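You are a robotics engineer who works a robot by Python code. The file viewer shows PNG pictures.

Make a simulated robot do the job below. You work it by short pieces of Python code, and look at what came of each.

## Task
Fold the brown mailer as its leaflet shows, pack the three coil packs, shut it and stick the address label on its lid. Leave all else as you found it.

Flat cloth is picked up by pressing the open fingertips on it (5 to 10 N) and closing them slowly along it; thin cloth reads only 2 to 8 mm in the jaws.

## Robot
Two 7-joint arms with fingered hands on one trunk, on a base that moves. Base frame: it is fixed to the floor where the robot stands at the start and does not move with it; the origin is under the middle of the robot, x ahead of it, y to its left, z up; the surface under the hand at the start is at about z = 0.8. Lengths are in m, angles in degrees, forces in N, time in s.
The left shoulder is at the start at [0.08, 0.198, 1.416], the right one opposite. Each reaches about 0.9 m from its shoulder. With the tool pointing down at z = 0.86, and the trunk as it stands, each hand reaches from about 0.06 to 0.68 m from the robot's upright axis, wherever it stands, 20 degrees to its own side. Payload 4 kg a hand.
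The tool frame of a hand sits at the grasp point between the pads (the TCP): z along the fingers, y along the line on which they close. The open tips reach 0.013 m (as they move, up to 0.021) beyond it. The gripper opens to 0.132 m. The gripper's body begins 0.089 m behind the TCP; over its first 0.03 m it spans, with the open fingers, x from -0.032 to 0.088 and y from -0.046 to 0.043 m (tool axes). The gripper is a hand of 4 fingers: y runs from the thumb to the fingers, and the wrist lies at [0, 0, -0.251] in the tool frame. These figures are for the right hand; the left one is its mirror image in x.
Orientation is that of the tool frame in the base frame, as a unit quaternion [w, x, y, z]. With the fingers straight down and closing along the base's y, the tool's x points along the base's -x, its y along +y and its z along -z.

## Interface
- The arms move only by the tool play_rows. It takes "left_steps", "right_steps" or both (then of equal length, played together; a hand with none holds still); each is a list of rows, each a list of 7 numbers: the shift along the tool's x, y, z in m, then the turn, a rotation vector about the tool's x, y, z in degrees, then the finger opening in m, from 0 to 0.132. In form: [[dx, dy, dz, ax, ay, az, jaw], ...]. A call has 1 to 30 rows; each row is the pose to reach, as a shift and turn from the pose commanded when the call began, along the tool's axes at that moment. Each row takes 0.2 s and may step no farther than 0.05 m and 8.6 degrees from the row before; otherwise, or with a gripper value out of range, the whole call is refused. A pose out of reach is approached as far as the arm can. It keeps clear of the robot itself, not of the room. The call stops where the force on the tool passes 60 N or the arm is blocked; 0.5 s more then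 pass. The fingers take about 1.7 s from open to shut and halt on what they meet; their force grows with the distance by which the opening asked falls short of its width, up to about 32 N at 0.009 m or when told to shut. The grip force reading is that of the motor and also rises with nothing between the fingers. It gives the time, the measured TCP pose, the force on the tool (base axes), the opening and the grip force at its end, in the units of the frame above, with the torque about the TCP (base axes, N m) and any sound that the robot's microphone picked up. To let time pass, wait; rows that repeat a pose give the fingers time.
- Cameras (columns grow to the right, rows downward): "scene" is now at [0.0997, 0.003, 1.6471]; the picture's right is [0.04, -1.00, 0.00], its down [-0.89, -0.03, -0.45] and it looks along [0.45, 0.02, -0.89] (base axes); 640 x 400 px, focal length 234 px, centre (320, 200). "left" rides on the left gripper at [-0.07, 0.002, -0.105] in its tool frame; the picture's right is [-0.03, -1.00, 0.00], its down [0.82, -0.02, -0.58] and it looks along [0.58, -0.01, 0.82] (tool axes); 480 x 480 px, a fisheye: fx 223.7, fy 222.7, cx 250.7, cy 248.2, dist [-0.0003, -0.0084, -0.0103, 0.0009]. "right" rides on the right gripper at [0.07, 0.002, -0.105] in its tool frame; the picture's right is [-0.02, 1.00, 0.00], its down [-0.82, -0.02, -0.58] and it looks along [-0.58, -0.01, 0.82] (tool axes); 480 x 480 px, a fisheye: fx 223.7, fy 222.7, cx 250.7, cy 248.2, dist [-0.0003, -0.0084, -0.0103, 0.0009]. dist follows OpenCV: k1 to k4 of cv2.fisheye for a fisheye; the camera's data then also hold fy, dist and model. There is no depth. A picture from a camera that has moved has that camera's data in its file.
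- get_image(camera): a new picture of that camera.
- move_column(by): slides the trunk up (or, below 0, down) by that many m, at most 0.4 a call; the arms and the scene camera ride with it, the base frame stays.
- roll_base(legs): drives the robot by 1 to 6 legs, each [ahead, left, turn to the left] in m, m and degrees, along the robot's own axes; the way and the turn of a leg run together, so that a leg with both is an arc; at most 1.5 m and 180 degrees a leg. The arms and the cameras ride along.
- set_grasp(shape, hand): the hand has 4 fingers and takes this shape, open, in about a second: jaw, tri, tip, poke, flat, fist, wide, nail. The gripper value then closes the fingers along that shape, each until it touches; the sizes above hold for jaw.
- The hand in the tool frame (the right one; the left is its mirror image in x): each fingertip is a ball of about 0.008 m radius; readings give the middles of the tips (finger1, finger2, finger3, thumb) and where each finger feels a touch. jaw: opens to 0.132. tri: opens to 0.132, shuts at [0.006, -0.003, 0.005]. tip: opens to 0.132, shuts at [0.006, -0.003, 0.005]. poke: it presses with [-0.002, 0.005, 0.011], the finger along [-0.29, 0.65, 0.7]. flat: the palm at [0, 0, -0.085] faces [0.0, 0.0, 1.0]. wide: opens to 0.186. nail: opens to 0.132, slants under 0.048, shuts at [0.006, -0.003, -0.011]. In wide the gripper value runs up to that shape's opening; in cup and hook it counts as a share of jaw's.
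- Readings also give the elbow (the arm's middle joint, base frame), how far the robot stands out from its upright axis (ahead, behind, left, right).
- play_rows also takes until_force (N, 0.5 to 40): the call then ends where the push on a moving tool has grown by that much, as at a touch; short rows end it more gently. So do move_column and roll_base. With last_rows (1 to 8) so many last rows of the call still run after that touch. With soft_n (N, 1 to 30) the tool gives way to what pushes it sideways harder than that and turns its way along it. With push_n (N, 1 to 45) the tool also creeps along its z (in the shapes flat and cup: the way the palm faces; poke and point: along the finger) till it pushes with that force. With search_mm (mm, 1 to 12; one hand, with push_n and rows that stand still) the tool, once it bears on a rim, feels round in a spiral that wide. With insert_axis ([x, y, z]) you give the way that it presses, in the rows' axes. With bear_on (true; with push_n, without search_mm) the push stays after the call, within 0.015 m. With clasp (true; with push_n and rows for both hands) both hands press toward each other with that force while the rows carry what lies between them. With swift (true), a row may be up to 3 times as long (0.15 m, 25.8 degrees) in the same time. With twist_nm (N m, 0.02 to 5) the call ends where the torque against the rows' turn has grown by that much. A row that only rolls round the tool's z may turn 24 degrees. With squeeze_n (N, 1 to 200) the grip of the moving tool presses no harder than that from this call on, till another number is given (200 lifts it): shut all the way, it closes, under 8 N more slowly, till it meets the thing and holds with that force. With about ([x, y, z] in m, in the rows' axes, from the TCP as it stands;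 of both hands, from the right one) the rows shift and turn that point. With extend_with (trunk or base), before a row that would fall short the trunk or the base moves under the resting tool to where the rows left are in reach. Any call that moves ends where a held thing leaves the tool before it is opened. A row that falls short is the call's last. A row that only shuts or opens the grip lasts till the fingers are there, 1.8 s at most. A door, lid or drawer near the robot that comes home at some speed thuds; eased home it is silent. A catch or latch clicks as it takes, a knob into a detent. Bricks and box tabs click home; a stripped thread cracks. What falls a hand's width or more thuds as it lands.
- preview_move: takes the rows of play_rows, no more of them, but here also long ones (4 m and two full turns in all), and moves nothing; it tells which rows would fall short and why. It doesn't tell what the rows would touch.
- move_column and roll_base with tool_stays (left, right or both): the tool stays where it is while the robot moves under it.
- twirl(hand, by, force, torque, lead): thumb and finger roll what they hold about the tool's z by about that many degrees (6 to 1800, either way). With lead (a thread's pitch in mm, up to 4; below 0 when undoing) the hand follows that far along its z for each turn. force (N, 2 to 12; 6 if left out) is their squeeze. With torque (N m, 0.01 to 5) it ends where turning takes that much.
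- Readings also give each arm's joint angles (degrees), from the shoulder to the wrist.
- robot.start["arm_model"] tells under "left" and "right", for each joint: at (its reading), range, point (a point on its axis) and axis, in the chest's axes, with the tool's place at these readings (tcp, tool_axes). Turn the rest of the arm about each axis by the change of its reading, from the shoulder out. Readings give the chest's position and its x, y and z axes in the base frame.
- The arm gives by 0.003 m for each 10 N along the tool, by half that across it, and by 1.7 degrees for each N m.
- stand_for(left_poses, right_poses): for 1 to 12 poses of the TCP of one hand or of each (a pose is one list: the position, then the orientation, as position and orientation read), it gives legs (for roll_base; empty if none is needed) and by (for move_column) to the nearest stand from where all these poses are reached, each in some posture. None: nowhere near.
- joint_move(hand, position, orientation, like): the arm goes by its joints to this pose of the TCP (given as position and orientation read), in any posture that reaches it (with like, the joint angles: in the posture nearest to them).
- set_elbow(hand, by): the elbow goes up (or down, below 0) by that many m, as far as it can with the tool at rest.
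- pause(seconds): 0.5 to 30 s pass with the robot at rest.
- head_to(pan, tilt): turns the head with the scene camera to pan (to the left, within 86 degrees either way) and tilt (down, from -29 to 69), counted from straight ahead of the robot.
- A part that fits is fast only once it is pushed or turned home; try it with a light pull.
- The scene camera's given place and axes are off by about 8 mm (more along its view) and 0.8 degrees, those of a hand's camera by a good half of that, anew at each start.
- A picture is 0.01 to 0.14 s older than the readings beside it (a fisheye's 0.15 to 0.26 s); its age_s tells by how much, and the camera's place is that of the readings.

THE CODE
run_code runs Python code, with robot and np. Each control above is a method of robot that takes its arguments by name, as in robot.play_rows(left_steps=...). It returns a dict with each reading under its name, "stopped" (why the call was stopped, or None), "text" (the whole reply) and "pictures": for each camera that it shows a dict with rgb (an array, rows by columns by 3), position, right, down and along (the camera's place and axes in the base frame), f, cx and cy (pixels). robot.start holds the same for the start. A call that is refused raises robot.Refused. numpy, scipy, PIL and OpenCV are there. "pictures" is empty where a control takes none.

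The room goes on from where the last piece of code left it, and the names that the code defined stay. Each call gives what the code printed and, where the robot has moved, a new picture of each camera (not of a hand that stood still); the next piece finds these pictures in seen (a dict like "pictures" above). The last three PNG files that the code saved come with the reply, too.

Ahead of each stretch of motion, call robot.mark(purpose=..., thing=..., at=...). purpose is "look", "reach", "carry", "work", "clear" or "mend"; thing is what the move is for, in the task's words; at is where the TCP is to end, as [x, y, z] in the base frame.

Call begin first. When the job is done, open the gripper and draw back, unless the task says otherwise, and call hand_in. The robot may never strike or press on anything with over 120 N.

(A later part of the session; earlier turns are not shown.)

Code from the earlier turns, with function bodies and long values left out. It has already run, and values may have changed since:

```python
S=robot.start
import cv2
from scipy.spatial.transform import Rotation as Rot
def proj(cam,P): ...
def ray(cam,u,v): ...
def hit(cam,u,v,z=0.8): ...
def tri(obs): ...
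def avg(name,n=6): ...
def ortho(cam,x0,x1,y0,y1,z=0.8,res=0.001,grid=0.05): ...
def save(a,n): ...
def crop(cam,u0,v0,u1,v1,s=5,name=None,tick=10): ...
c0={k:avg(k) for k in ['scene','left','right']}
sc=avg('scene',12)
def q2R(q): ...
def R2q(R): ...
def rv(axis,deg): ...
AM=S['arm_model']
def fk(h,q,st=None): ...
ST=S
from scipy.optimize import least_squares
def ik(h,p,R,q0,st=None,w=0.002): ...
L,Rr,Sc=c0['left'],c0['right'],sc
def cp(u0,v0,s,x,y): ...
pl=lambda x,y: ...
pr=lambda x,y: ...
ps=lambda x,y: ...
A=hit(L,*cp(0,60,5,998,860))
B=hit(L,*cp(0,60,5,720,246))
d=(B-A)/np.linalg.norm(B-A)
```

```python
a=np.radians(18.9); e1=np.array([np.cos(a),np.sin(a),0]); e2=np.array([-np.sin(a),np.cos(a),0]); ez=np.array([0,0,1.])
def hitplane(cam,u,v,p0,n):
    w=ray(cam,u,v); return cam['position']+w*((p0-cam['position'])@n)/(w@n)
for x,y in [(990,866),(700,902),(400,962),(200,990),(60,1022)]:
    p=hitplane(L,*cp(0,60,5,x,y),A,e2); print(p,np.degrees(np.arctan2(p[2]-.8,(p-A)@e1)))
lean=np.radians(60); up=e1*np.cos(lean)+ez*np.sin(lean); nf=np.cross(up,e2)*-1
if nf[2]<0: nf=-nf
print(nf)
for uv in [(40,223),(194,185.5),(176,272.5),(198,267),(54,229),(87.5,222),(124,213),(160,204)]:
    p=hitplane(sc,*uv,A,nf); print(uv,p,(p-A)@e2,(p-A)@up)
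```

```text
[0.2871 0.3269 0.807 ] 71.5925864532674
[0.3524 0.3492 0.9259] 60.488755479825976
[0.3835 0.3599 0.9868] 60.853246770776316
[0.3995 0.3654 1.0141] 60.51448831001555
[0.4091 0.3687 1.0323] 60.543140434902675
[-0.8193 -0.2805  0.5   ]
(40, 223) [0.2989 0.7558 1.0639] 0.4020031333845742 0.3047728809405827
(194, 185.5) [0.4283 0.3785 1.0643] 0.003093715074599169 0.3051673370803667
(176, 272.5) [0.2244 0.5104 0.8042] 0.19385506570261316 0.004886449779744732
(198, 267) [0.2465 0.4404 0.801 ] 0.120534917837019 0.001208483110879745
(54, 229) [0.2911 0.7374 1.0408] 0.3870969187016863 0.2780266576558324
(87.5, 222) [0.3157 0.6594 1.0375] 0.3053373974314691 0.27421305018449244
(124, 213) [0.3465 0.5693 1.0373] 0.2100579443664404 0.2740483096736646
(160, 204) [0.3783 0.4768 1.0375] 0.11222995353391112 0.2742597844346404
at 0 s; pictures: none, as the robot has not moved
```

```python
lean=np.radians(60.5); up=e1*np.cos(lean)+ez*np.sin(lean); nf=-e1*np.sin(lean)+ez*np.cos(lean)
LC=np.array([A+e2*s+up*t for s in (0,0.2,0.405) for t in (0,0.15,0.305)])
def camat(h,p,R):
    s=-1 if h=='left' else 1
    c=dict(S['pictures'][h]); R0=q2R(S[h+'_orientation']); p0=np.array(S[h+'_position'])
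    c['position']=p+R@R0.T@(c['position']-p0)
    for k in('right','down','along'): c[k]=R@R0.T@c[k]
    return c
def handpts(h,p,R,w=0.132):
    s=-1 if h=='left' else 1
    P=[[x,y*(w/2+0.008),0.005] for x in(-.018,.018) for y in(-1,1)]+[[x,y*max(0.06,w/2),-0.045] for x in(-.025,.025) for y in(-1,1)]
    P+=[[x,y,z] for x in(-.032,.032) for y in(-.045,.045) for z in(-0.089,-0.14)]+[[s*0.085,0,-0.105],[0,0,-0.2],[0,0,-.251]]
    return np.array(P)@R.T+p
def dleaf(P):
    d=P-A; s=d@e2; t=d@up; n=d@nf
    ds=np.maximum(0,np.maximum(-s,s-.405)); dt=np.maximum(0,np.maximum(-t,t-.305))
    return np.sqrt(ds**2+dt**2+n**2)
q0=np.array(S['left_joint angles']); rg=np.array(AM['left']['range'])
def cost(q):
    p,R,pts=fk('left',q); c=camat('left',p,R); uv=proj(c,LC)
    r=np.hypot(uv[:,0]-250,uv[:,1]-248)
    pen=np.maximum(0,r-225).sum()
    side=np.maximum(0,np.abs(uv[:,0]-250)-85); pen+=np.minimum(side,np.maximum(0,uv[:,1]-190)).sum()+np.maximum(0,uv[:,1]-350).sum()
    H=handpts('left',p,R); pen+=2000*np.maximum(0,0.07-dleaf(H)).sum()+2000*np.maximum(0,0.88-H[:,2]).sum()
    pen+=2000*np.maximum(0,0.27-np.hypot(H[:,0],H[:,1])).sum()
    area=cv2.contourArea(uv[[0,1,2,5,8,7,6,3]].astype(np.float32))
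    return pen-np.sqrt(area)*1.0+0.25*np.linalg.norm(q-q0)
from scipy.optimize import minimize
res=[]
rng=np.random.default_rng(0)
for i in range(14):
    qs=np.clip(q0+rng.normal(0,45,7),rg[:,0]+8,rg[:,1]-8)
    r=minimize(cost,qs,method='Powell',bounds=list(zip(rg[:,0]+8,rg[:,1]-8)),options=dict(maxfev=1500))
    res.append((r.fun,r.x))
res.sort(key=lambda t:t[0])
for f,q in res[:6]:
    p,R,pts=fk('left',q); c=camat('left',p,R)
    print(round(f),q.round(),p,'z',R[:,2],'x',R[:,0],'cam',c['position'],'wr',pts[5]); print(proj(c,LC)[[0,2,8,6]].round().tolist())
```

```text
-153 [  98.  -58.   37.  139.   69. -111.   75.] [0.1848 0.4308 1.0844] z [ 0.4861  0.4602 -0.7429] x [-0.6036 -0.438  -0.6662] cam [0.1742 0.413  1.2067] wr [0.0626 0.3151 1.2712]
[[334.0, 258.0], [430.0, 113.0], [130.0, 48.0], [149.0, 190.0]]
-152 [  99.  -18.   33.   95.   92. -123.   30.] [0.2151 0.563  1.0051] z [ 0.7369  0.1789 -0.6519] x [-0.6661  0.3566 -0.6551] cam [0.1833 0.5212 1.1174] wr [0.0299 0.5181 1.169 ]
[[438.0, 197.0], [380.0, -1.0], [46.0, 190.0], [217.0, 318.0]]
-141 [ 67. -56.  20. 136.  46. -70. -36.] [0.2684 0.3924 1.0088] z [ 0.6013  0.4219 -0.6785] x [-0.3747  0.8989  0.2269] cam [0.2316 0.2881 1.0648] wr [0.1173 0.2863 1.1794]
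[[386.0, 93.0], [72.0, 144.0], [196.0, 340.0], [334.0, 298.0]]
-132 [ -18.  -56.   52.  131.    9. -154.   -8.] [0.273  0.3345 1.1412] z [ 0.2003  0.7249 -0.6591] x [0.8008 0.2664 0.5364] cam [0.1987 0.2405 1.1732] wr [0.2227 0.1522 1.3068]
[[124.0, 61.0], [167.0, 253.0], [343.0, 190.0], [304.0, 75.0]]
-76 [  28.  -49.   72.  134.   32. -120.  107.] [0.361  0.3922 1.3108] z [ 0.6878  0.5388 -0.4865] x [-0.6229  0.0938 -0.7767] cam [0.331  0.3305 1.4141] wr [0.1881 0.2567 1.4331]
[[335.0, 350.0], [334.0, 266.0], [150.0, 269.0], [203.0, 337.0]]
-63 [  36.   56.   -2.   53.   59. -156.   77.] [0.5163 0.5538 1.0656] z [-0.1918  0.0223 -0.9812] x [-0.7396  0.6538  0.1595] cam [0.5867 0.5082 1.1569] wr [0.5646 0.5482 1.3122]
[[394.0, 156.0], [477.0, 190.0], [238.0, 373.0], [280.0, 275.0]]
at 0 s; pictures: none, as the robot has not moved
```

```python
from scipy.spatial.transform import Slerp
from scipy.interpolate import PchipInterpolator
CMD={h:[np.array(S[h+'_position']),q2R(S[h+'_orientation']),0.132] for h in('left','right')}
def meas(h): return np.array(ST[h+'_position']),q2R(ST[h+'_orientation'])
def sync(h): CMD[h][0],CMD[h][1]=meas(h)
def ang(Ra,Rb): return np.degrees(Rot.from_matrix(Ra.T@Rb).magnitude())
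def dense(h,wps,smooth=True,start=None):
    # wps: list of (p,R,jaw); None keeps the value before
    s0=start or CMD[h]
    P=[np.array(s0[0],float)];Rs=[s0[1]];J=[s0[2]]
    for w in wps:
        w=list(w)+[None]*(3-len(w))
        P.append(P[-1] if w[0] is None else np.array(w[0],float)); Rs.append(Rs[-1] if w[1] is None else w[1]); J.append(J[-1] if w[2] is None else w[2])
    return P,Rs,J
def seglen(P,Rs,J,dm,da):
    return np.array([max(np.linalg.norm(P[i+1]-P[i])/dm,ang(Rs[i],Rs[i+1])/da,abs(J[i+1]-J[i])/0.018,1e-3) for i in range(len(P)-1)])
def plan(W,dm=0.035,da=7.0,smooth=True):
    # W: {hand: wps}; if both have equally many waypoints they are kept in step
    D={h:dense(h,w) for h,w in W.items()}
    Ls={h:seglen(*D[h],dm,da) for h in W}
    if len(W)==2 and len(Ls['left'])==len(Ls['right']):
        m=np.maximum(Ls['left'],Ls['right']); Ls={h:m for h in W}
    if not smooth: Ls={h:np.maximum(1,np.ceil(l-1e-6)) for h,l in Ls.items()}
    n=int(max(1,np.ceil(max(l.sum() for l in Ls.values())-1e-6)))
    while True:
        out={};ok=True
        for h in W:
            P,Rs,J=D[h]; t=np.r_[0,np.cumsum(Ls[h])]; t=t/t[-1]; ts=np.linspace(0,1,n+1)
            Pp=PchipInterpolator(t,np.array(P))(ts) if smooth and len(P)>2 else np.stack([np.interp(ts,t,np.array(P)[:,k]) for k in range(3)],1)
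            Rp=Slerp(t,Rot.from_matrix(np.array(Rs)))(np.clip(ts,0,1)).as_matrix(); Jp=np.interp(ts,t,J)
            for i in range(n):
                if np.linalg.norm(Pp[i+1]-Pp[i])>0.048 or ang(Rp[i],Rp[i+1])>8.3: ok=False
            out[h]=[(Pp[i],Rp[i],float(Jp[i])) for i in range(1,n+1)]
        if ok: return out
        n+=1
def torows(h,poses):
    p0,R0,_=CMD[h]
    return [[float(x) for x in list(R0.T@(p-p0))+list(np.degrees(Rot.from_matrix(R0.T@R).as_rotvec()))+[min(max(j,0),0.186)]] for p,R,j in poses]
def brief(r,hs=('left','right')):
    print('t',r['t'],'stopped:',r['stopped'])
    for h in hs:
        p,R=meas(h)
        print(' ',h,'p',p,'err',((p-CMD[h][0])*1000).round(1),round(ang(R,CMD[h][1]),1),'F',r[h+'_wrist_force'],'T',r[h+'_ft_torque'],'w',r[h+'_gripper_width'],'g',r[h+'_grip_force'],'q',np.round(r[h+'_joint angles']))
    known=set(S.keys())
    for k in r:
        if k not in known: print('  *',k,r[k])
def upd(r):
    global ST
    ST={**ST,**r}; return r
def play(out,quiet=False,**kw):
    n=len(next(iter(out.values()))); k=int(np.ceil(n/30)); sz=int(np.ceil(n/k))
    for i in range(0,n,sz):
        r=upd(robot.play_rows(**{h+'_steps':torows(h,out[h][i:i+sz]) for h in out},**kw))
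        for h in out:
            p,R,j=out[h][i:i+sz][-1]; CMD[h]=[p.copy(),R.copy(),j]
        if r['stopped']:
            for h in out: sync(h)
            break
    if not quiet: brief(r,list(out))
    return r
def go(left=None,right=None,dm=0.035,da=7.0,smooth=True,hold=0,**kw):
    W={h:w for h,w in(('left',left),('right',right)) if w is not None}
    out=plan(W,dm,da,smooth)
    for h in out: out[h]+=[out[h][-1]]*hold
    return play(out,**kw)
def pv(out):
    st=int(np.ceil(len(next(iter(out.values())))/30))
    r=robot.preview_move(**{h+'_steps':torows(h,out[h][::-1][::st][::-1]) for h in out}); print(r['text'])
def Rzx(z,x):
    z=np.array(z,float); z/=np.linalg.norm(z); x=np.array(x,float); x=x-z*(x@z); x/=np.linalg.norm(x); return np.stack([x,np.cross(z,x),z],1)
Rlook=Rzx([0.50,0.50,-0.70],[-0.6,-0.44,-0.67]); plook=np.array([0.19,0.445,1.065])
print(proj(camat('left',plook,Rlook),LC).round())
R0=CMD['left'][1]; Rm=Slerp([0,1],Rot.from_matrix([R0,Rlook]))(0.4).as_matrix()
o=plan({'left':[([0.26,0.27,1.02],Rm),(plook,Rlook)]})
q=q0
for p,R,j in o['left']:
    q,e=ik('left',p,R,q); print(p,round(dleaf(handpts('left',p,R)).min(),3),q.round(),round(e,2))
pv(o)
```

```text
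[[344. 274.]
 [391. 216.]
 [447. 120.]
 [241. 233.]
 [253. 160.]
 [274.  45.]
 [151. 199.]
 [139. 134.]
 [134.  48.]]
[0.347  0.2555 0.9846] 0.033 [  11.  -48.   65.   95.   51. -138.  135.] 0.0
[0.313  0.2587 0.9972] 0.065 [  12.  -56.   60.  109.   46. -133.  133.] 0.0
[0.2839 0.2635 1.0088] 0.099 [  13.  -62.   54.  121.   40. -125.  131.] 0.0
[0.2616 0.2694 1.0191] 0.127 [  14.  -66.   47.  132.   33. -117.  128.] 0.0
[0.2443 0.28   1.0284] 0.148 [  18.  -66.   35.  142.   28. -109.  124.] 0.0
[0.2279 0.2999 1.0372] 0.166 [  30.  -66.   29.  147.   28. -101.  113.] 0.51
[0.2134 0.3277 1.0454] 0.159 [ 59. -66.  28. 147.  41. -98.  88.] 1.15
[0.2016 0.362  1.0528] 0.153 [ 83. -66.  27. 147.  53. -97.  69.] 0.21
[0.1935 0.4016 1.0594] 0.149 [  94.  -62.   30.  143.   62. -101.   65.] 0.0
[0.19  0.445 1.065] 0.14 [  97.  -56.   32.  137.   66. -100.   68.] 0.0
left hand would fall short: row 3, 4, 5, 6, 7, 8, 9, 10 (row 3: the arm would meet the robot's body; short by 0.008 m and 1.0 degrees; another posture of the arm reaches the last pose; with extend_with the robot looks for a place from which the rows are in reach)
left fingertips at the last pose, as now bent (base frame): [[0.152, 0.511, 1.081], [0.132, 0.496, 1.056], [0.227, 0.383, 1.044], [0.248, 0.398, 1.07]]
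at 0 s; pictures: scene
```

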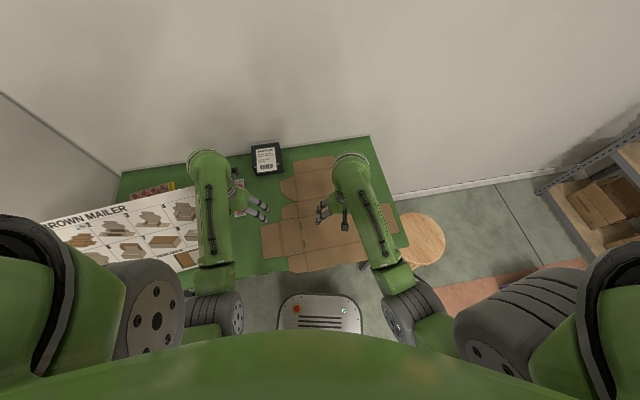

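```python
robot.mark(purpose="reach",thing="brown mailer",at=[0.31,-0.11,0.972])
r=upd(robot.roll_base(legs=[[-0.096,-0.134,13.5]]))
for h in CMD: sync(h)
brief(r); print(r['robot x, y, heading'],r['chest position'],r['chest axes'])
```

```text
t 2.8 stopped: None
  left p [0.229  0.1893 0.9714] err [0. 0. 0.] 0.0 F [-1.4, 0.1, -1.0] T [0.02, -0.03, 0.01] w 0.1319 g 0.0 q [  11.  -37.   66.   83.   57. -144.  137.]
  right p [ 0.3033 -0.1122  0.9724] err [0. 0. 0.] 0.0 F [-0.6, 0.7, -0.2] T [0.01, 0.01, 0.01] w 0.1319 g 0.1 q [ -25.  -28.   60.   81.   59. -147.   -6.]
[-0.0835, -0.1458, 13.6] [-0.0818, -0.1445, 1.4117] [[0.9731, 0.2305, -0.0005], [-0.2305, 0.9731, 0.0007], [0.0006, -0.0006, 1.0]]
at 3 s; pictures: scene, right, left
```

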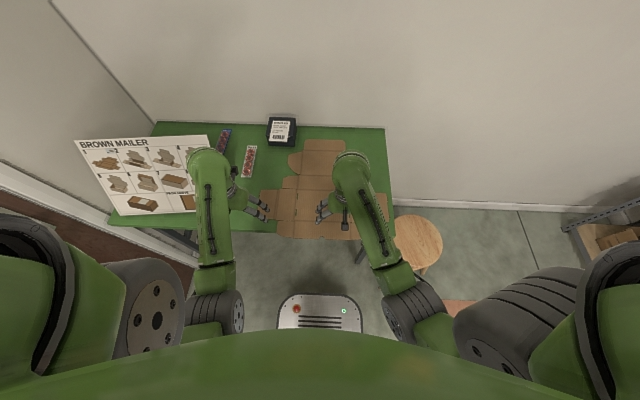

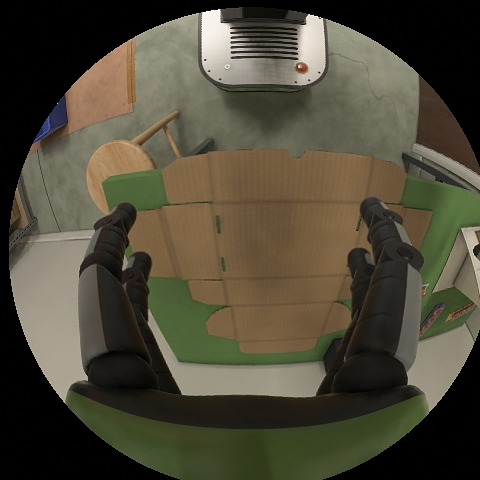

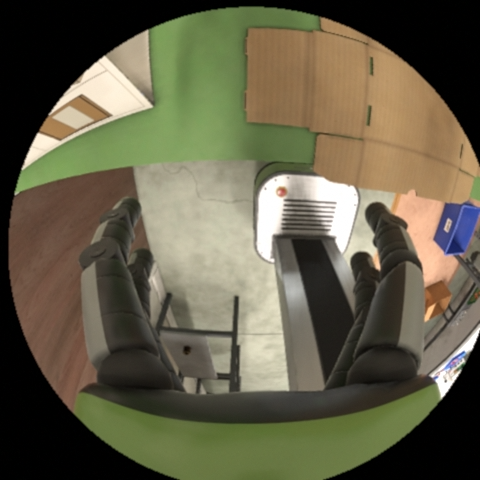

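```python
c1={k:avg(k,8) for k in ['scene','left','right']}
def planeview(cam,o,ex,ey,w,h,res):
    xs=np.arange(0,w,res); ys=np.arange(0,h,res); X,Y=np.meshgrid(xs,ys)
    P=o+X[...,None]*ex+Y[...,None]*ey; uv=proj(cam,P).astype(np.float32)
    return cv2.remap(cam['rgb'],uv[...,0],uv[...,1],cv2.INTER_CUBIC)
def leafview(cam,res=0.0003): return planeview(cam,A+e2*0.42+up*0.32,-e2,-up,0.44,0.335,res)
save(leafview(c1['scene']),'a.png'); save(leafview(c1['left'],0.0005),'b.png')
q0=np.array(ST['left_joint angles'])
for plook,Rlook in [(np.array([0.20,0.45,1.02]),Rzx([0.55,0.50,-0.55],[-0.6,-0.1,-0.67])),(np.array([0.21,0.47,1.0]),Rzx([0.55,0.55,-0.45],[-0.5,-0.2,-0.8]))]:
    print(proj(camat('left',plook,Rlook),LC).round().tolist())
    o=plan({'left':[(plook,Rlook)]})
    q=q0
    for p,R,j in o['left'][::2]:
        q,e=ik('left',p,R,q); print(p,round(dleaf(handpts('left',p,R)).min(),3),q.round(),round(e,2))
    pv(o)
```

```text
[[387.0, 270.0], [417.0, 181.0], [424.0, 49.0], [260.0, 255.0], [244.0, 167.0], [220.0, 38.0], [160.0, 243.0], [128.0, 176.0], [98.0, 93.0]]
[0.2254 0.2219 0.9775] 0.145 [  15.  -37.   59.   92.   50. -137.  127.] 0.0
[0.2181 0.2871 0.9896] 0.147 [  26.  -37.   50.  103.   40. -119.  107.] 0.0
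[0.2109 0.3522 1.0018] 0.131 [ 38. -35.  43. 108.  36. -99.  88.] 0.0
[0.2036 0.4174 1.0139] 0.119 [ 50. -32.  36. 107.  39. -81.  70.] 0.0
every row is in reach
left fingertips at the last pose, as now bent (base frame): [[0.181, 0.518, 1.053], [0.157, 0.514, 1.026], [0.226, 0.39, 0.983], [0.25, 0.394, 1.01]]
[[385.0, 315.0], [437.0, 227.0], [465.0, 91.0], [254.0, 279.0], [258.0, 180.0], [263.0, 36.0], [150.0, 244.0], [131.0, 166.0], [122.0, 70.0]]
[0.2269 0.2205 0.9746] 0.144 [  15.  -37.   59.   91.   50. -136.  128.] 0.0
[0.2227 0.2829 0.9809] 0.143 [  25.  -37.   50.  102.   39. -116.  109.] 0.0
[0.2184 0.3452 0.9873] 0.119 [ 36. -36.  42. 106.  34. -95.  93.] 0.0
[0.2142 0.4076 0.9936] 0.1 [ 46. -33.  35. 106.  34. -75.  78.] 0.0
[0.21 0.47 1.  ] 0.086 [ 54. -27.  28. 100.  41. -55.  62.] 0.0
every row is in reach
left fingertips at the last pose, as now bent (base frame): [[0.177, 0.534, 1.028], [0.159, 0.528, 0.997], [0.25, 0.414, 0.969], [0.268, 0.421, 1.0]]
at 3 s; pictures: scene, a.png, b.png
```

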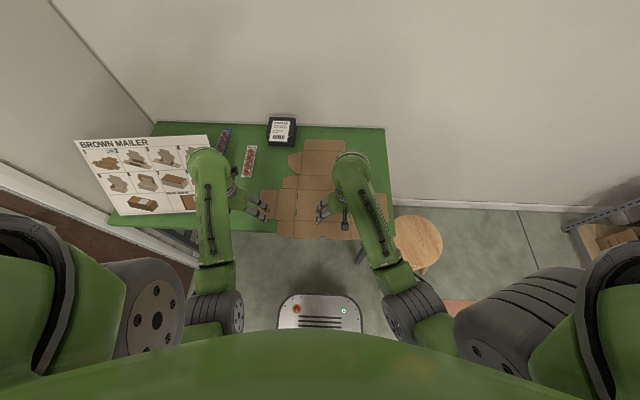

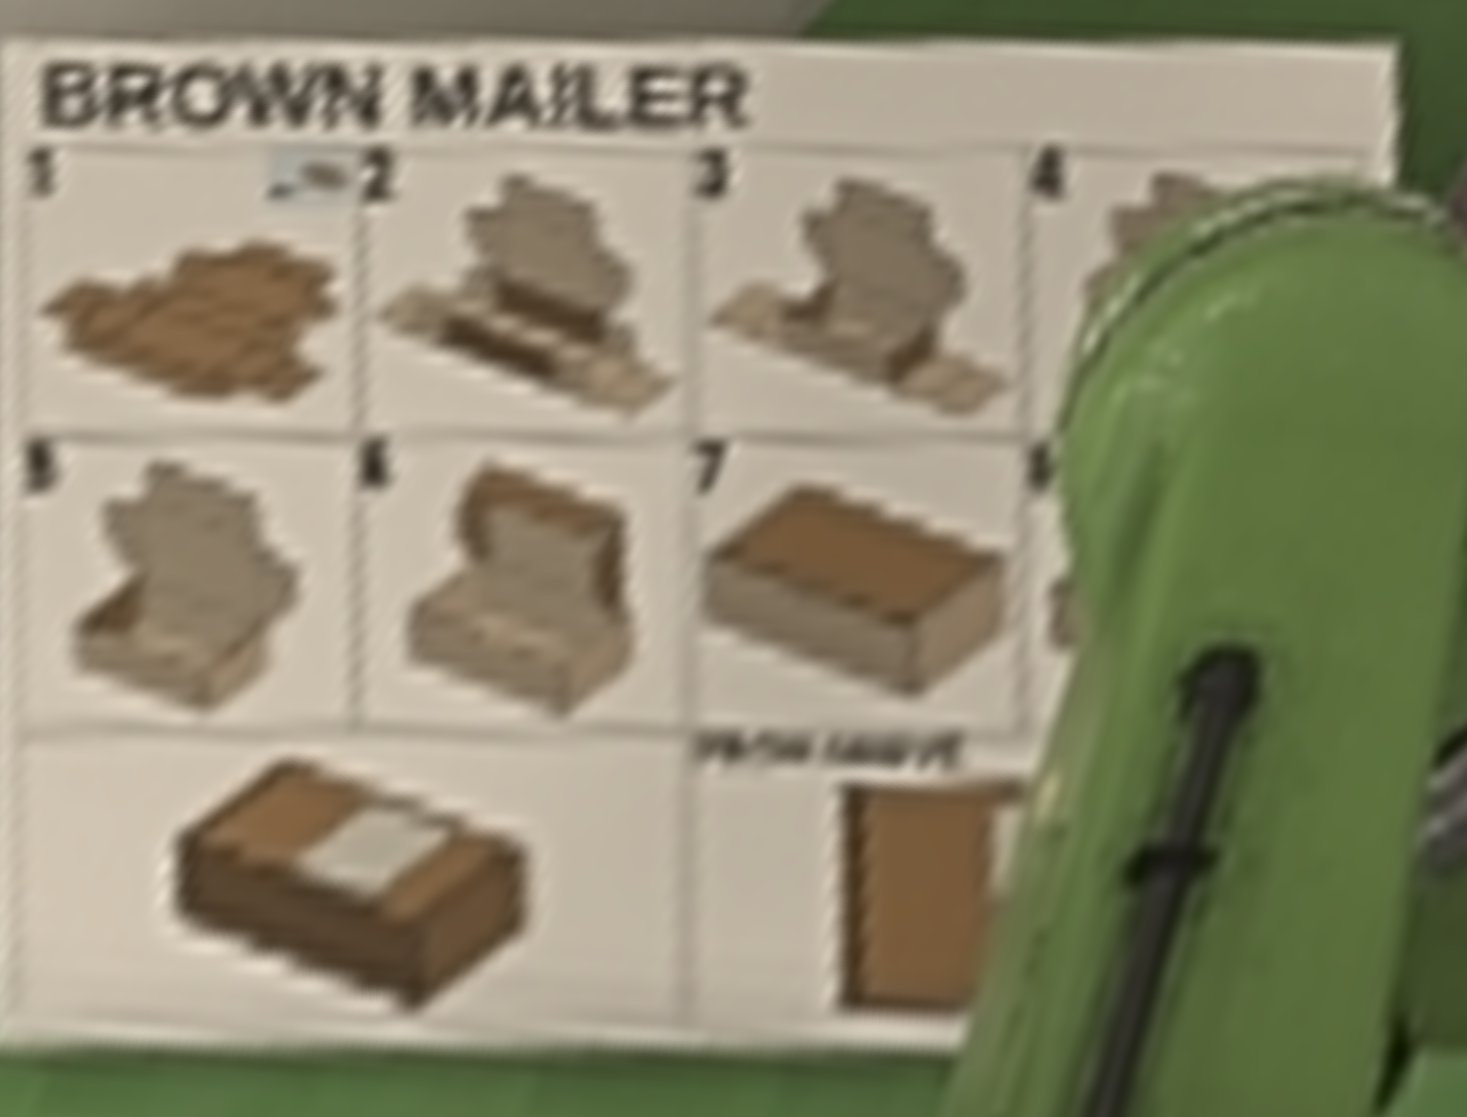

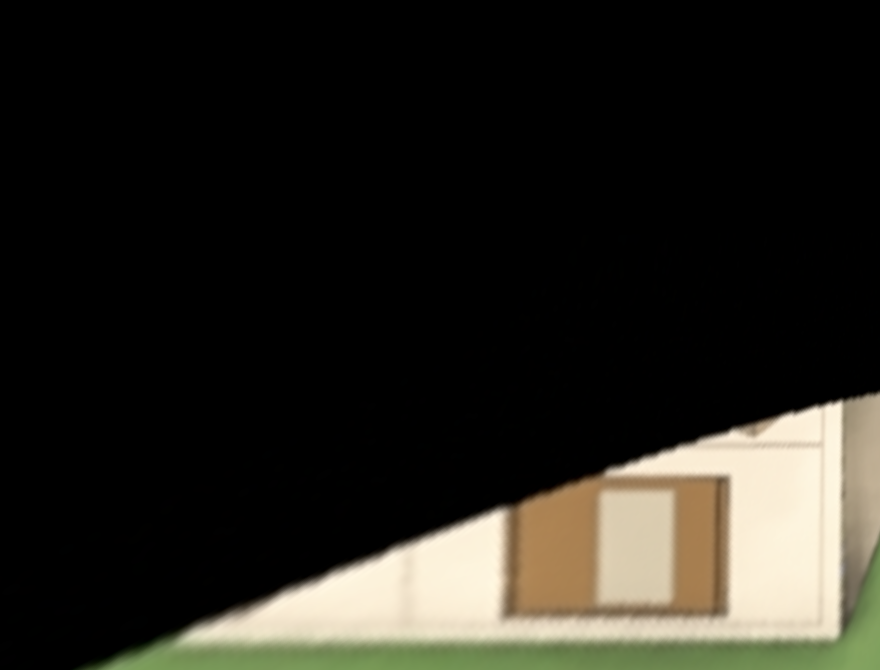

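```python
TH=np.radians(13.5); O=np.array([0.4056,-0.030,0.8])
Rb=rv([0,0,1],13.5); U,V,Z=Rb.T
def W(u,v=None,z=None):
    a=np.array(u,float) if v is None else np.array([u,v,z],float)
    return O+a@Rb.T
def Bx(p): return (np.asarray(p)-O)@Rb
def top(cam,u0=-0.2,u1=0.38,v0=-0.33,v1=0.33,z=0.0,res=0.0005,grid=0.05):
    o=planeview(cam,W(u1,v1,z),-V,-U,v1-v0,u1-u0,res)
    if grid:
        for x in np.arange(np.ceil(u0/grid)*grid,u1,grid):
            r=int(round((u1-x)/res)); cv2.putText(o,'%.2f'%x,(2,r+4),0,0.4,(255,255,0),1)
            for y in np.arange(np.ceil(v0/grid)*grid,v1,grid):
                c=int(round((v1-y)/res)); cv2.drawMarker(o,(c,r),(0,255,255),cv2.MARKER_CROSS,7,1)
        for y in np.arange(np.ceil(v0/grid)*grid,v1,grid):
            c=int(round((v1-y)/res)); cv2.putText(o,'%.2f'%y,(c-14,12),0,0.4,(255,255,0),1)
    return o
save(top(c0['right']),'a.png'); save(top(c1['right']),'b.png'); save(top(c1['left'],-0.2,0.12,-0.15,0.4,res=0.0004),'c.png')
```

```text
at 3 s; pictures: a.png, b.png, c.png
```

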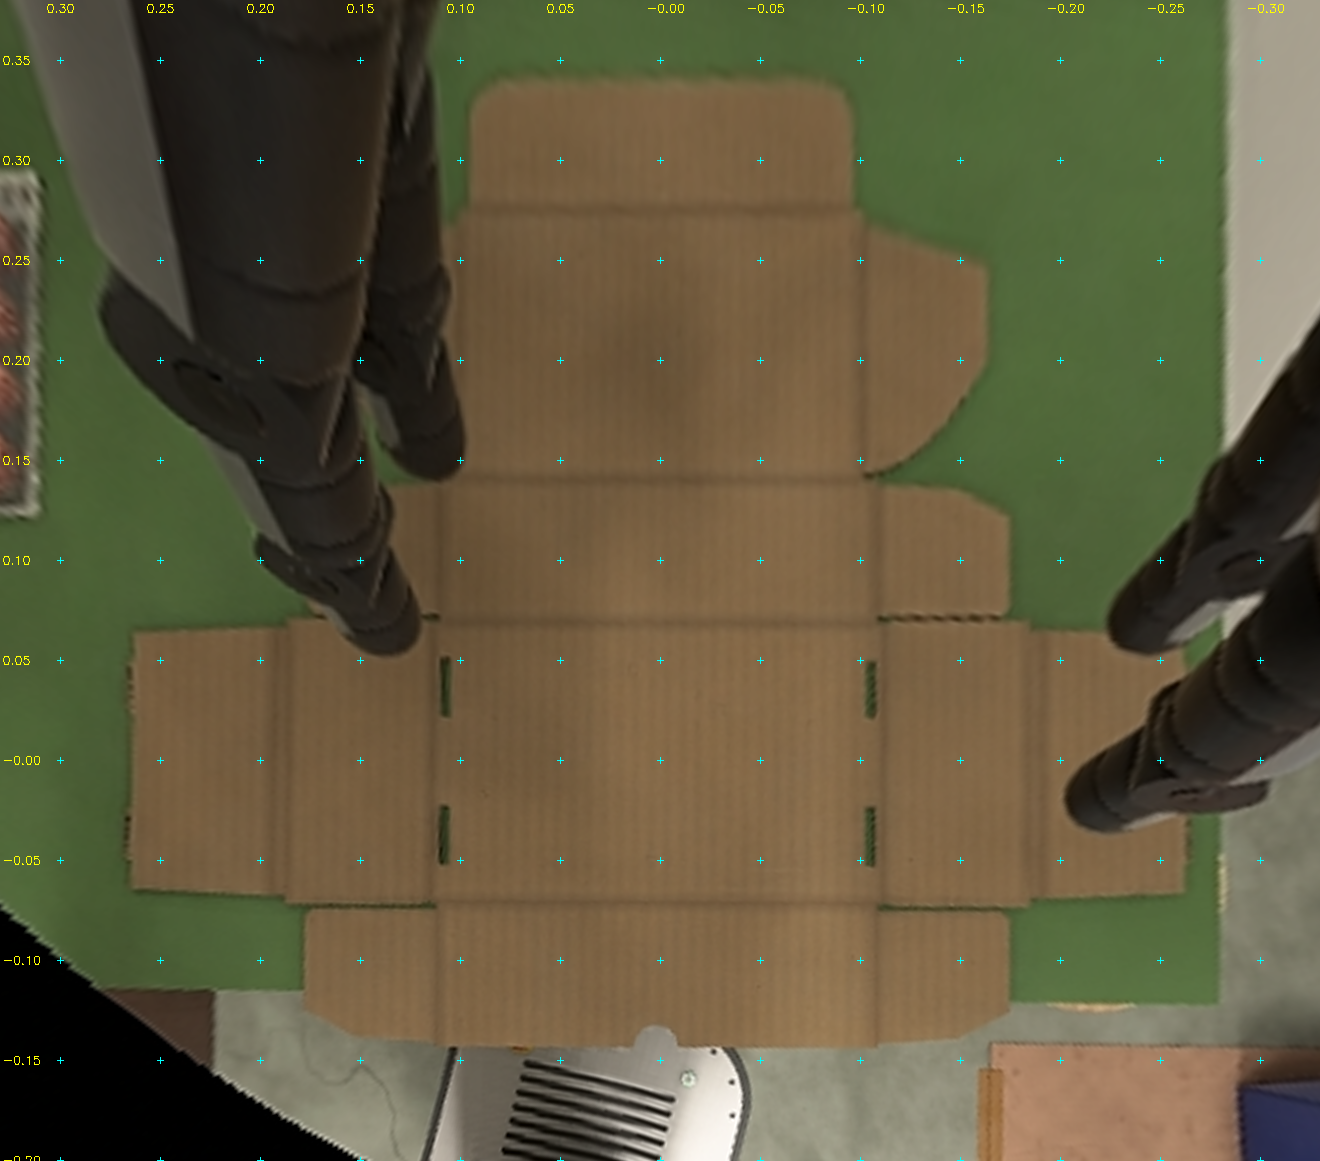

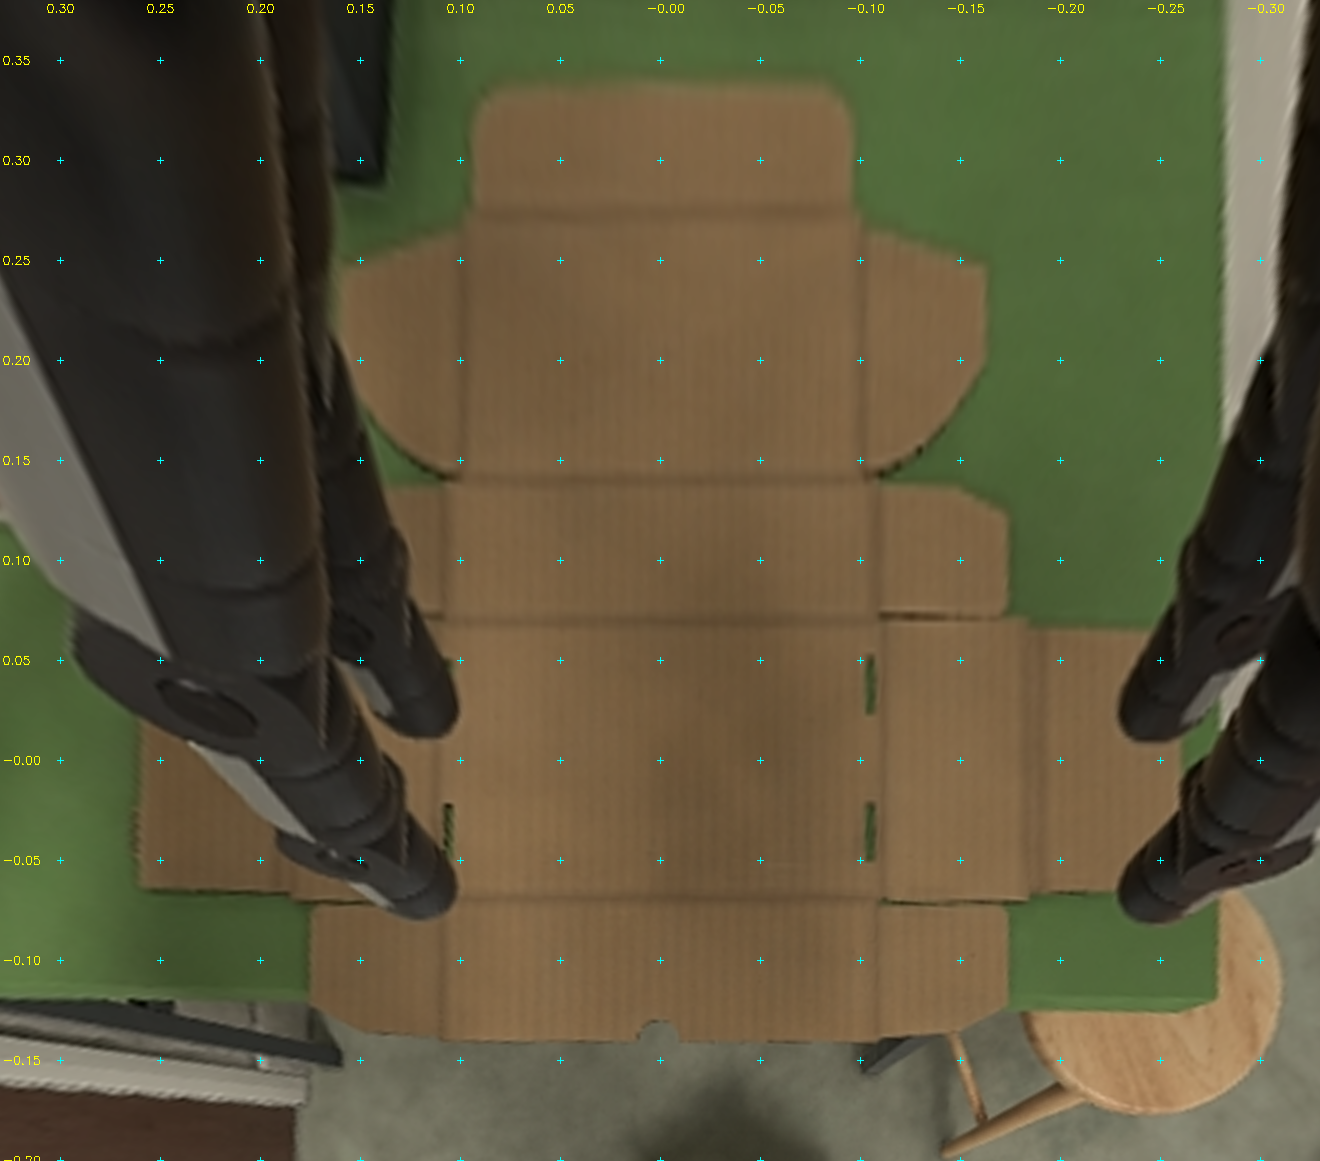

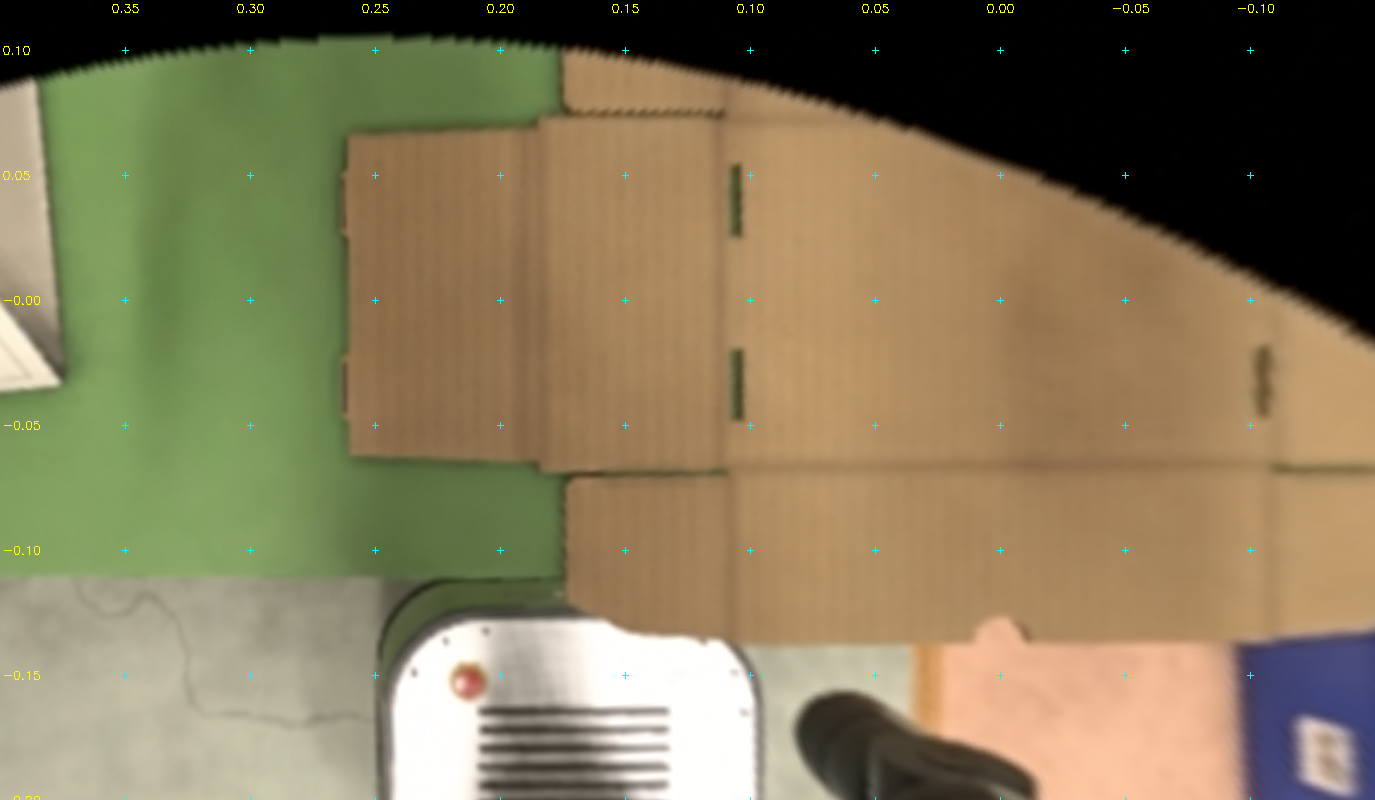

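```python
def Hm(p,axis,deg):
    T=np.eye(4); R=rv(axis,deg); T[:3,:3]=R; T[:3,3]=np.array(p)-R@np.array(p); return T
BS=dict(u=0.,v=0.,yaw=0.,z=0.001,tilt=0.,front=0,back=0,lid=0,tuck=0,efL=0,efR=0,ebL=0,ebR=0,oL=0,oR=0,sL=0,sR=0,iL=0,iR=0,dL=0,dR=0)
def boxT(b):
    T=np.eye(4); T[:3,:3]=Rb@rv([0,0,1],b['yaw']); T[:3,3]=W(b['u'],b['v'],b['z']); return T@Hm([.07,0,0],[0,1,0],b['tilt'])
def panels(b):
    T0=boxT(b); out={}
    def add(n,T,pts): out[n]=(np.c_[np.array(pts,float),np.zeros(len(pts)),np.ones(len(pts))]@T.T)[:,:3]
    add('base',T0,[(-.07,-.1115),(.07,-.1115),(.07,.1115),(-.07,.1115)])
    Tf=T0@Hm([-.07,0,0],[0,1,0],b['front']); add('front',Tf,[(-.07,-.109),(-.141,-.109),(-.141,.109),(-.07,.109)])
    Tb=T0@Hm([.07,0,0],[0,-1,0],b['back']); add('back',Tb,[(.07,-.109),(.14,-.109),(.14,.109),(.07,.109)])
    Tl=Tb@Hm([.14,0,0],[0,-1,0],b['lid']); add('lid',Tl,[(.14,-.1),(.275,-.1),(.275,.1),(.14,.1)])
    Tt=Tl@Hm([.275,0,0],[0,-1,0],b['tuck']); add('tuck',Tt,[(.275,-.096),(.325,-.095),(.336,-.089),(.34,-.078),(.34,.078),(.336,.089),(.325,.095),(.275,.096)])
    for n,s in(('L',1),('R',-1)):
        ax=[s,0,0]; m=lambda pts:[(a,s*c) for a,c in pts]
        add('ef'+n,Tf@Hm([0,s*.109,0],ax,b['ef'+n]),m([(-.073,.109),(-.073,.175),(-.123,.175),(-.137,.15),(-.139,.109)]))
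        add('eb'+n,Tb@Hm([0,s*.109,0],ax,b['eb'+n]),m([(.073,.109),(.073,.175),(.122,.175),(.136,.15),(.138,.109)]))
        To=T0@Hm([0,s*.1115,0],ax,b['o'+n]); add('o'+n,To,m([(-.07,.1115),(-.07,.184),(.07,.184),(.07,.1115)]))
        Ts=To@Hm([0,s*.184,0],ax,b['s'+n]); add('s'+n,Ts,m([(-.067,.184),(-.067,.191),(.067,.191),(.067,.184)]))
        add('i'+n,Ts@Hm([0,s*.191,0],ax,b['i'+n]),m([(-.066,.191),(-.064,.261),(.064,.261),(.066,.191)]))
        add('d'+n,Tl@Hm([0,s*.1,0],ax,b['d'+n]),m([(.143,.1),(.148,.12),(.165,.14),(.198,.163),(.247,.163),(.268,.1)]))
        for k,(a,c) in enumerate([(-.051,-.022),(.022,.051)]): add('slot%s%d'%(n,k),T0,m([(a,.104),(c,.104),(c,.108),(a,.108)]))
    return out
def overlay(cam,b,box=None,s=4,name=None,only=None,pts=None):
    h,w=cam['rgb'].shape[:2]; u0,v0,u1,v1=box or (0,0,w,h)
    a=crop(cam,u0,v0,u1,v1,s)
    for n,P in panels(b).items():
        if only and n not in only: continue
        Q=np.concatenate([np.linspace(P[i],P[(i+1)%len(P)],12) for i in range(len(P))]); uv=proj(cam,Q)
        if (uv<-5000).any(): continue
        cv2.polylines(a,[((uv-[u0,v0]+.5)*s*16).astype(np.int32)],True,(0,255,255),1,cv2.LINE_AA,4)
    if pts is not None:
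        for q in proj(cam,np.array(pts)): cv2.drawMarker(a,tuple(int(x) for x in (q-[u0,v0]+.5)*s),(255,0,255),cv2.MARKER_CROSS,9,1)
    if name: save(a,name)
    return a
def RB(z,x): return Rb@Rzx(z,x)
def stz(dz=0,du=0):
    s=dict(ST); s['chest position']=list(np.array(ST['chest position'])+Z*dz+U*du); return s
def chk(h,poses,st=None,q=None,show=True):
    q=np.array(ST[h+'_joint angles']) if q is None else q
    for w in poses:
        q,e=ik(h,w[0],w[1],q,st); pts=fk(h,q,st)[2]
        if show: print(h[0],Bx(w[0]).round(3),'e%.2f'%e,q.round(),'elb',Bx(pts[3]).round(2),'wr',Bx(pts[5]).round(2))
    return q
def Rp(phi): a=np.radians(phi); return RB([np.cos(a),0,-np.sin(a)],[0,-1,0])
def arc(c,r,phi,v): a=np.radians(phi); return W(c-r*np.cos(a),v,0.001+r*np.sin(a))
for dz in (0,-0.1):
    print(dz); st=stz(dz)
    chk('right',[(W(-.17,-.07,.08),RB([.7,0,-.7],[-.5,-.7,-.5])),(W(-.16,-.07,0.0),Rp(5))]+[(arc(.07,.204,f,-.07),Rp(max(f,5))) for f in(0,35,70)]+[(arc(-.07,.064,f,-.07),Rp(min(f,95))) for f in(45,110)],st)
    chk('left',[(W(.11,.06,.014),RB([0,0,-1],[-1,0,0])),(W(0,.05,.014),RB([0,-.4,-1],[-1,0,0]))],st)
overlay(c1['right'],BS,(90,130,450,370),4,'a.png'); overlay(c1['scene'],BS,(200,100,420,260),6,'b.png')
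```

```text
0
r [-0.17 -0.07  0.08] e0.00 [-59. -53.  35.  99. -23. -73. -41.] elb [-0.5  -0.32  0.34] wr [-0.35 -0.07  0.26]
r [-0.16 -0.07  0.  ] e0.00 [-85. -17.   7.  49. -60. -99. -10.] elb [-0.43 -0.24  0.28] wr [-0.41 -0.07  0.02]
r [-0.134 -0.07   0.001] e0.00 [-73. -17.   8.  49. -73. -90. -13.] elb [-0.43 -0.23  0.28] wr [-0.38 -0.07  0.02]
r [-0.097 -0.07   0.118] e0.00 [-47. -50.  38.  95. -33. -60. -97.] elb [-0.51 -0.29  0.33] wr [-0.3  -0.07  0.26]
r [ 0.    -0.07   0.193] e0.00 [ -21.  -26.   66.   71.   30. -112. -124.] elb [-0.37 -0.17  0.36] wr [-0.09 -0.07  0.43]
r [-0.115 -0.07   0.046] e0.00 [ -44.  -47.   40.   85.  -25.  -58. -101.] elb [-0.5  -0.27  0.33] wr [-0.29 -0.07  0.22]
r [-0.048 -0.07   0.061] e0.00 [ -18.  -10.   54.   46.   40. -116. -124.] elb [-0.32 -0.16  0.35] wr [-0.03 -0.07  0.31]
l [0.11  0.06  0.014] e0.19 [-15.  57. -11.  19.  21. -76. 126.] elb [-0.15  0.13  0.43] wr [0.11 0.06 0.27]
l [0.    0.05  0.014] e4.87 [ -6.  70. -26.   2.  48. -68.  94.] elb [-0.12  0.17  0.46] wr [0.07 0.15 0.22]
-0.1
r [-0.17 -0.07  0.08] e0.00 [-59. -57.  39. 117. -13. -89. -47.] elb [-0.51 -0.33  0.25] wr [-0.35 -0.07  0.26]
r [-0.16 -0.07  0.  ] e0.00 [-85. -37.  18.  78. -58. -99. -30.] elb [-0.43 -0.31  0.21] wr [-0.41 -0.07  0.02]
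r [-0.134 -0.07   0.001] e0.00 [-73. -36.  19.  78. -69. -87. -35.] elb [-0.46 -0.31  0.21] wr [-0.38 -0.07  0.02]
r [-0.097 -0.07   0.118] e0.00 [ -47.  -54.   44.  111.  -21.  -74. -106.] elb [-0.51 -0.29  0.24] wr [-0.3  -0.07  0.26]
r [ 0.    -0.07   0.193] e0.00 [ -21.  -27.   82.   67.   40. -130. -115.] elb [-0.35 -0.17  0.3 ] wr [-0.09 -0.07  0.43]
r [-0.115 -0.07   0.046] e0.00 [ -44.  -59.   52.   97.  -15.  -71. -107.] elb [-0.51 -0.28  0.25] wr [-0.29 -0.07  0.22]
r [-0.048 -0.07   0.061] e0.00 [ -18.  -18.   76.   42.   50. -132. -114.] elb [-0.32 -0.16  0.29] wr [-0.03 -0.07  0.31]
l [0.11  0.06  0.014] e0.00 [ -15.   31.   22.   37.   36. -110.  140.] elb [-0.19  0.14  0.3 ] wr [0.11 0.06 0.27]
l [0.    0.05  0.014] e0.00 [  -7.   -3.   39.   64.   62. -119.  141.] elb [-0.3   0.18  0.23] wr [-0.    0.14  0.25]
at 3 s; pictures: a.png, b.png
```

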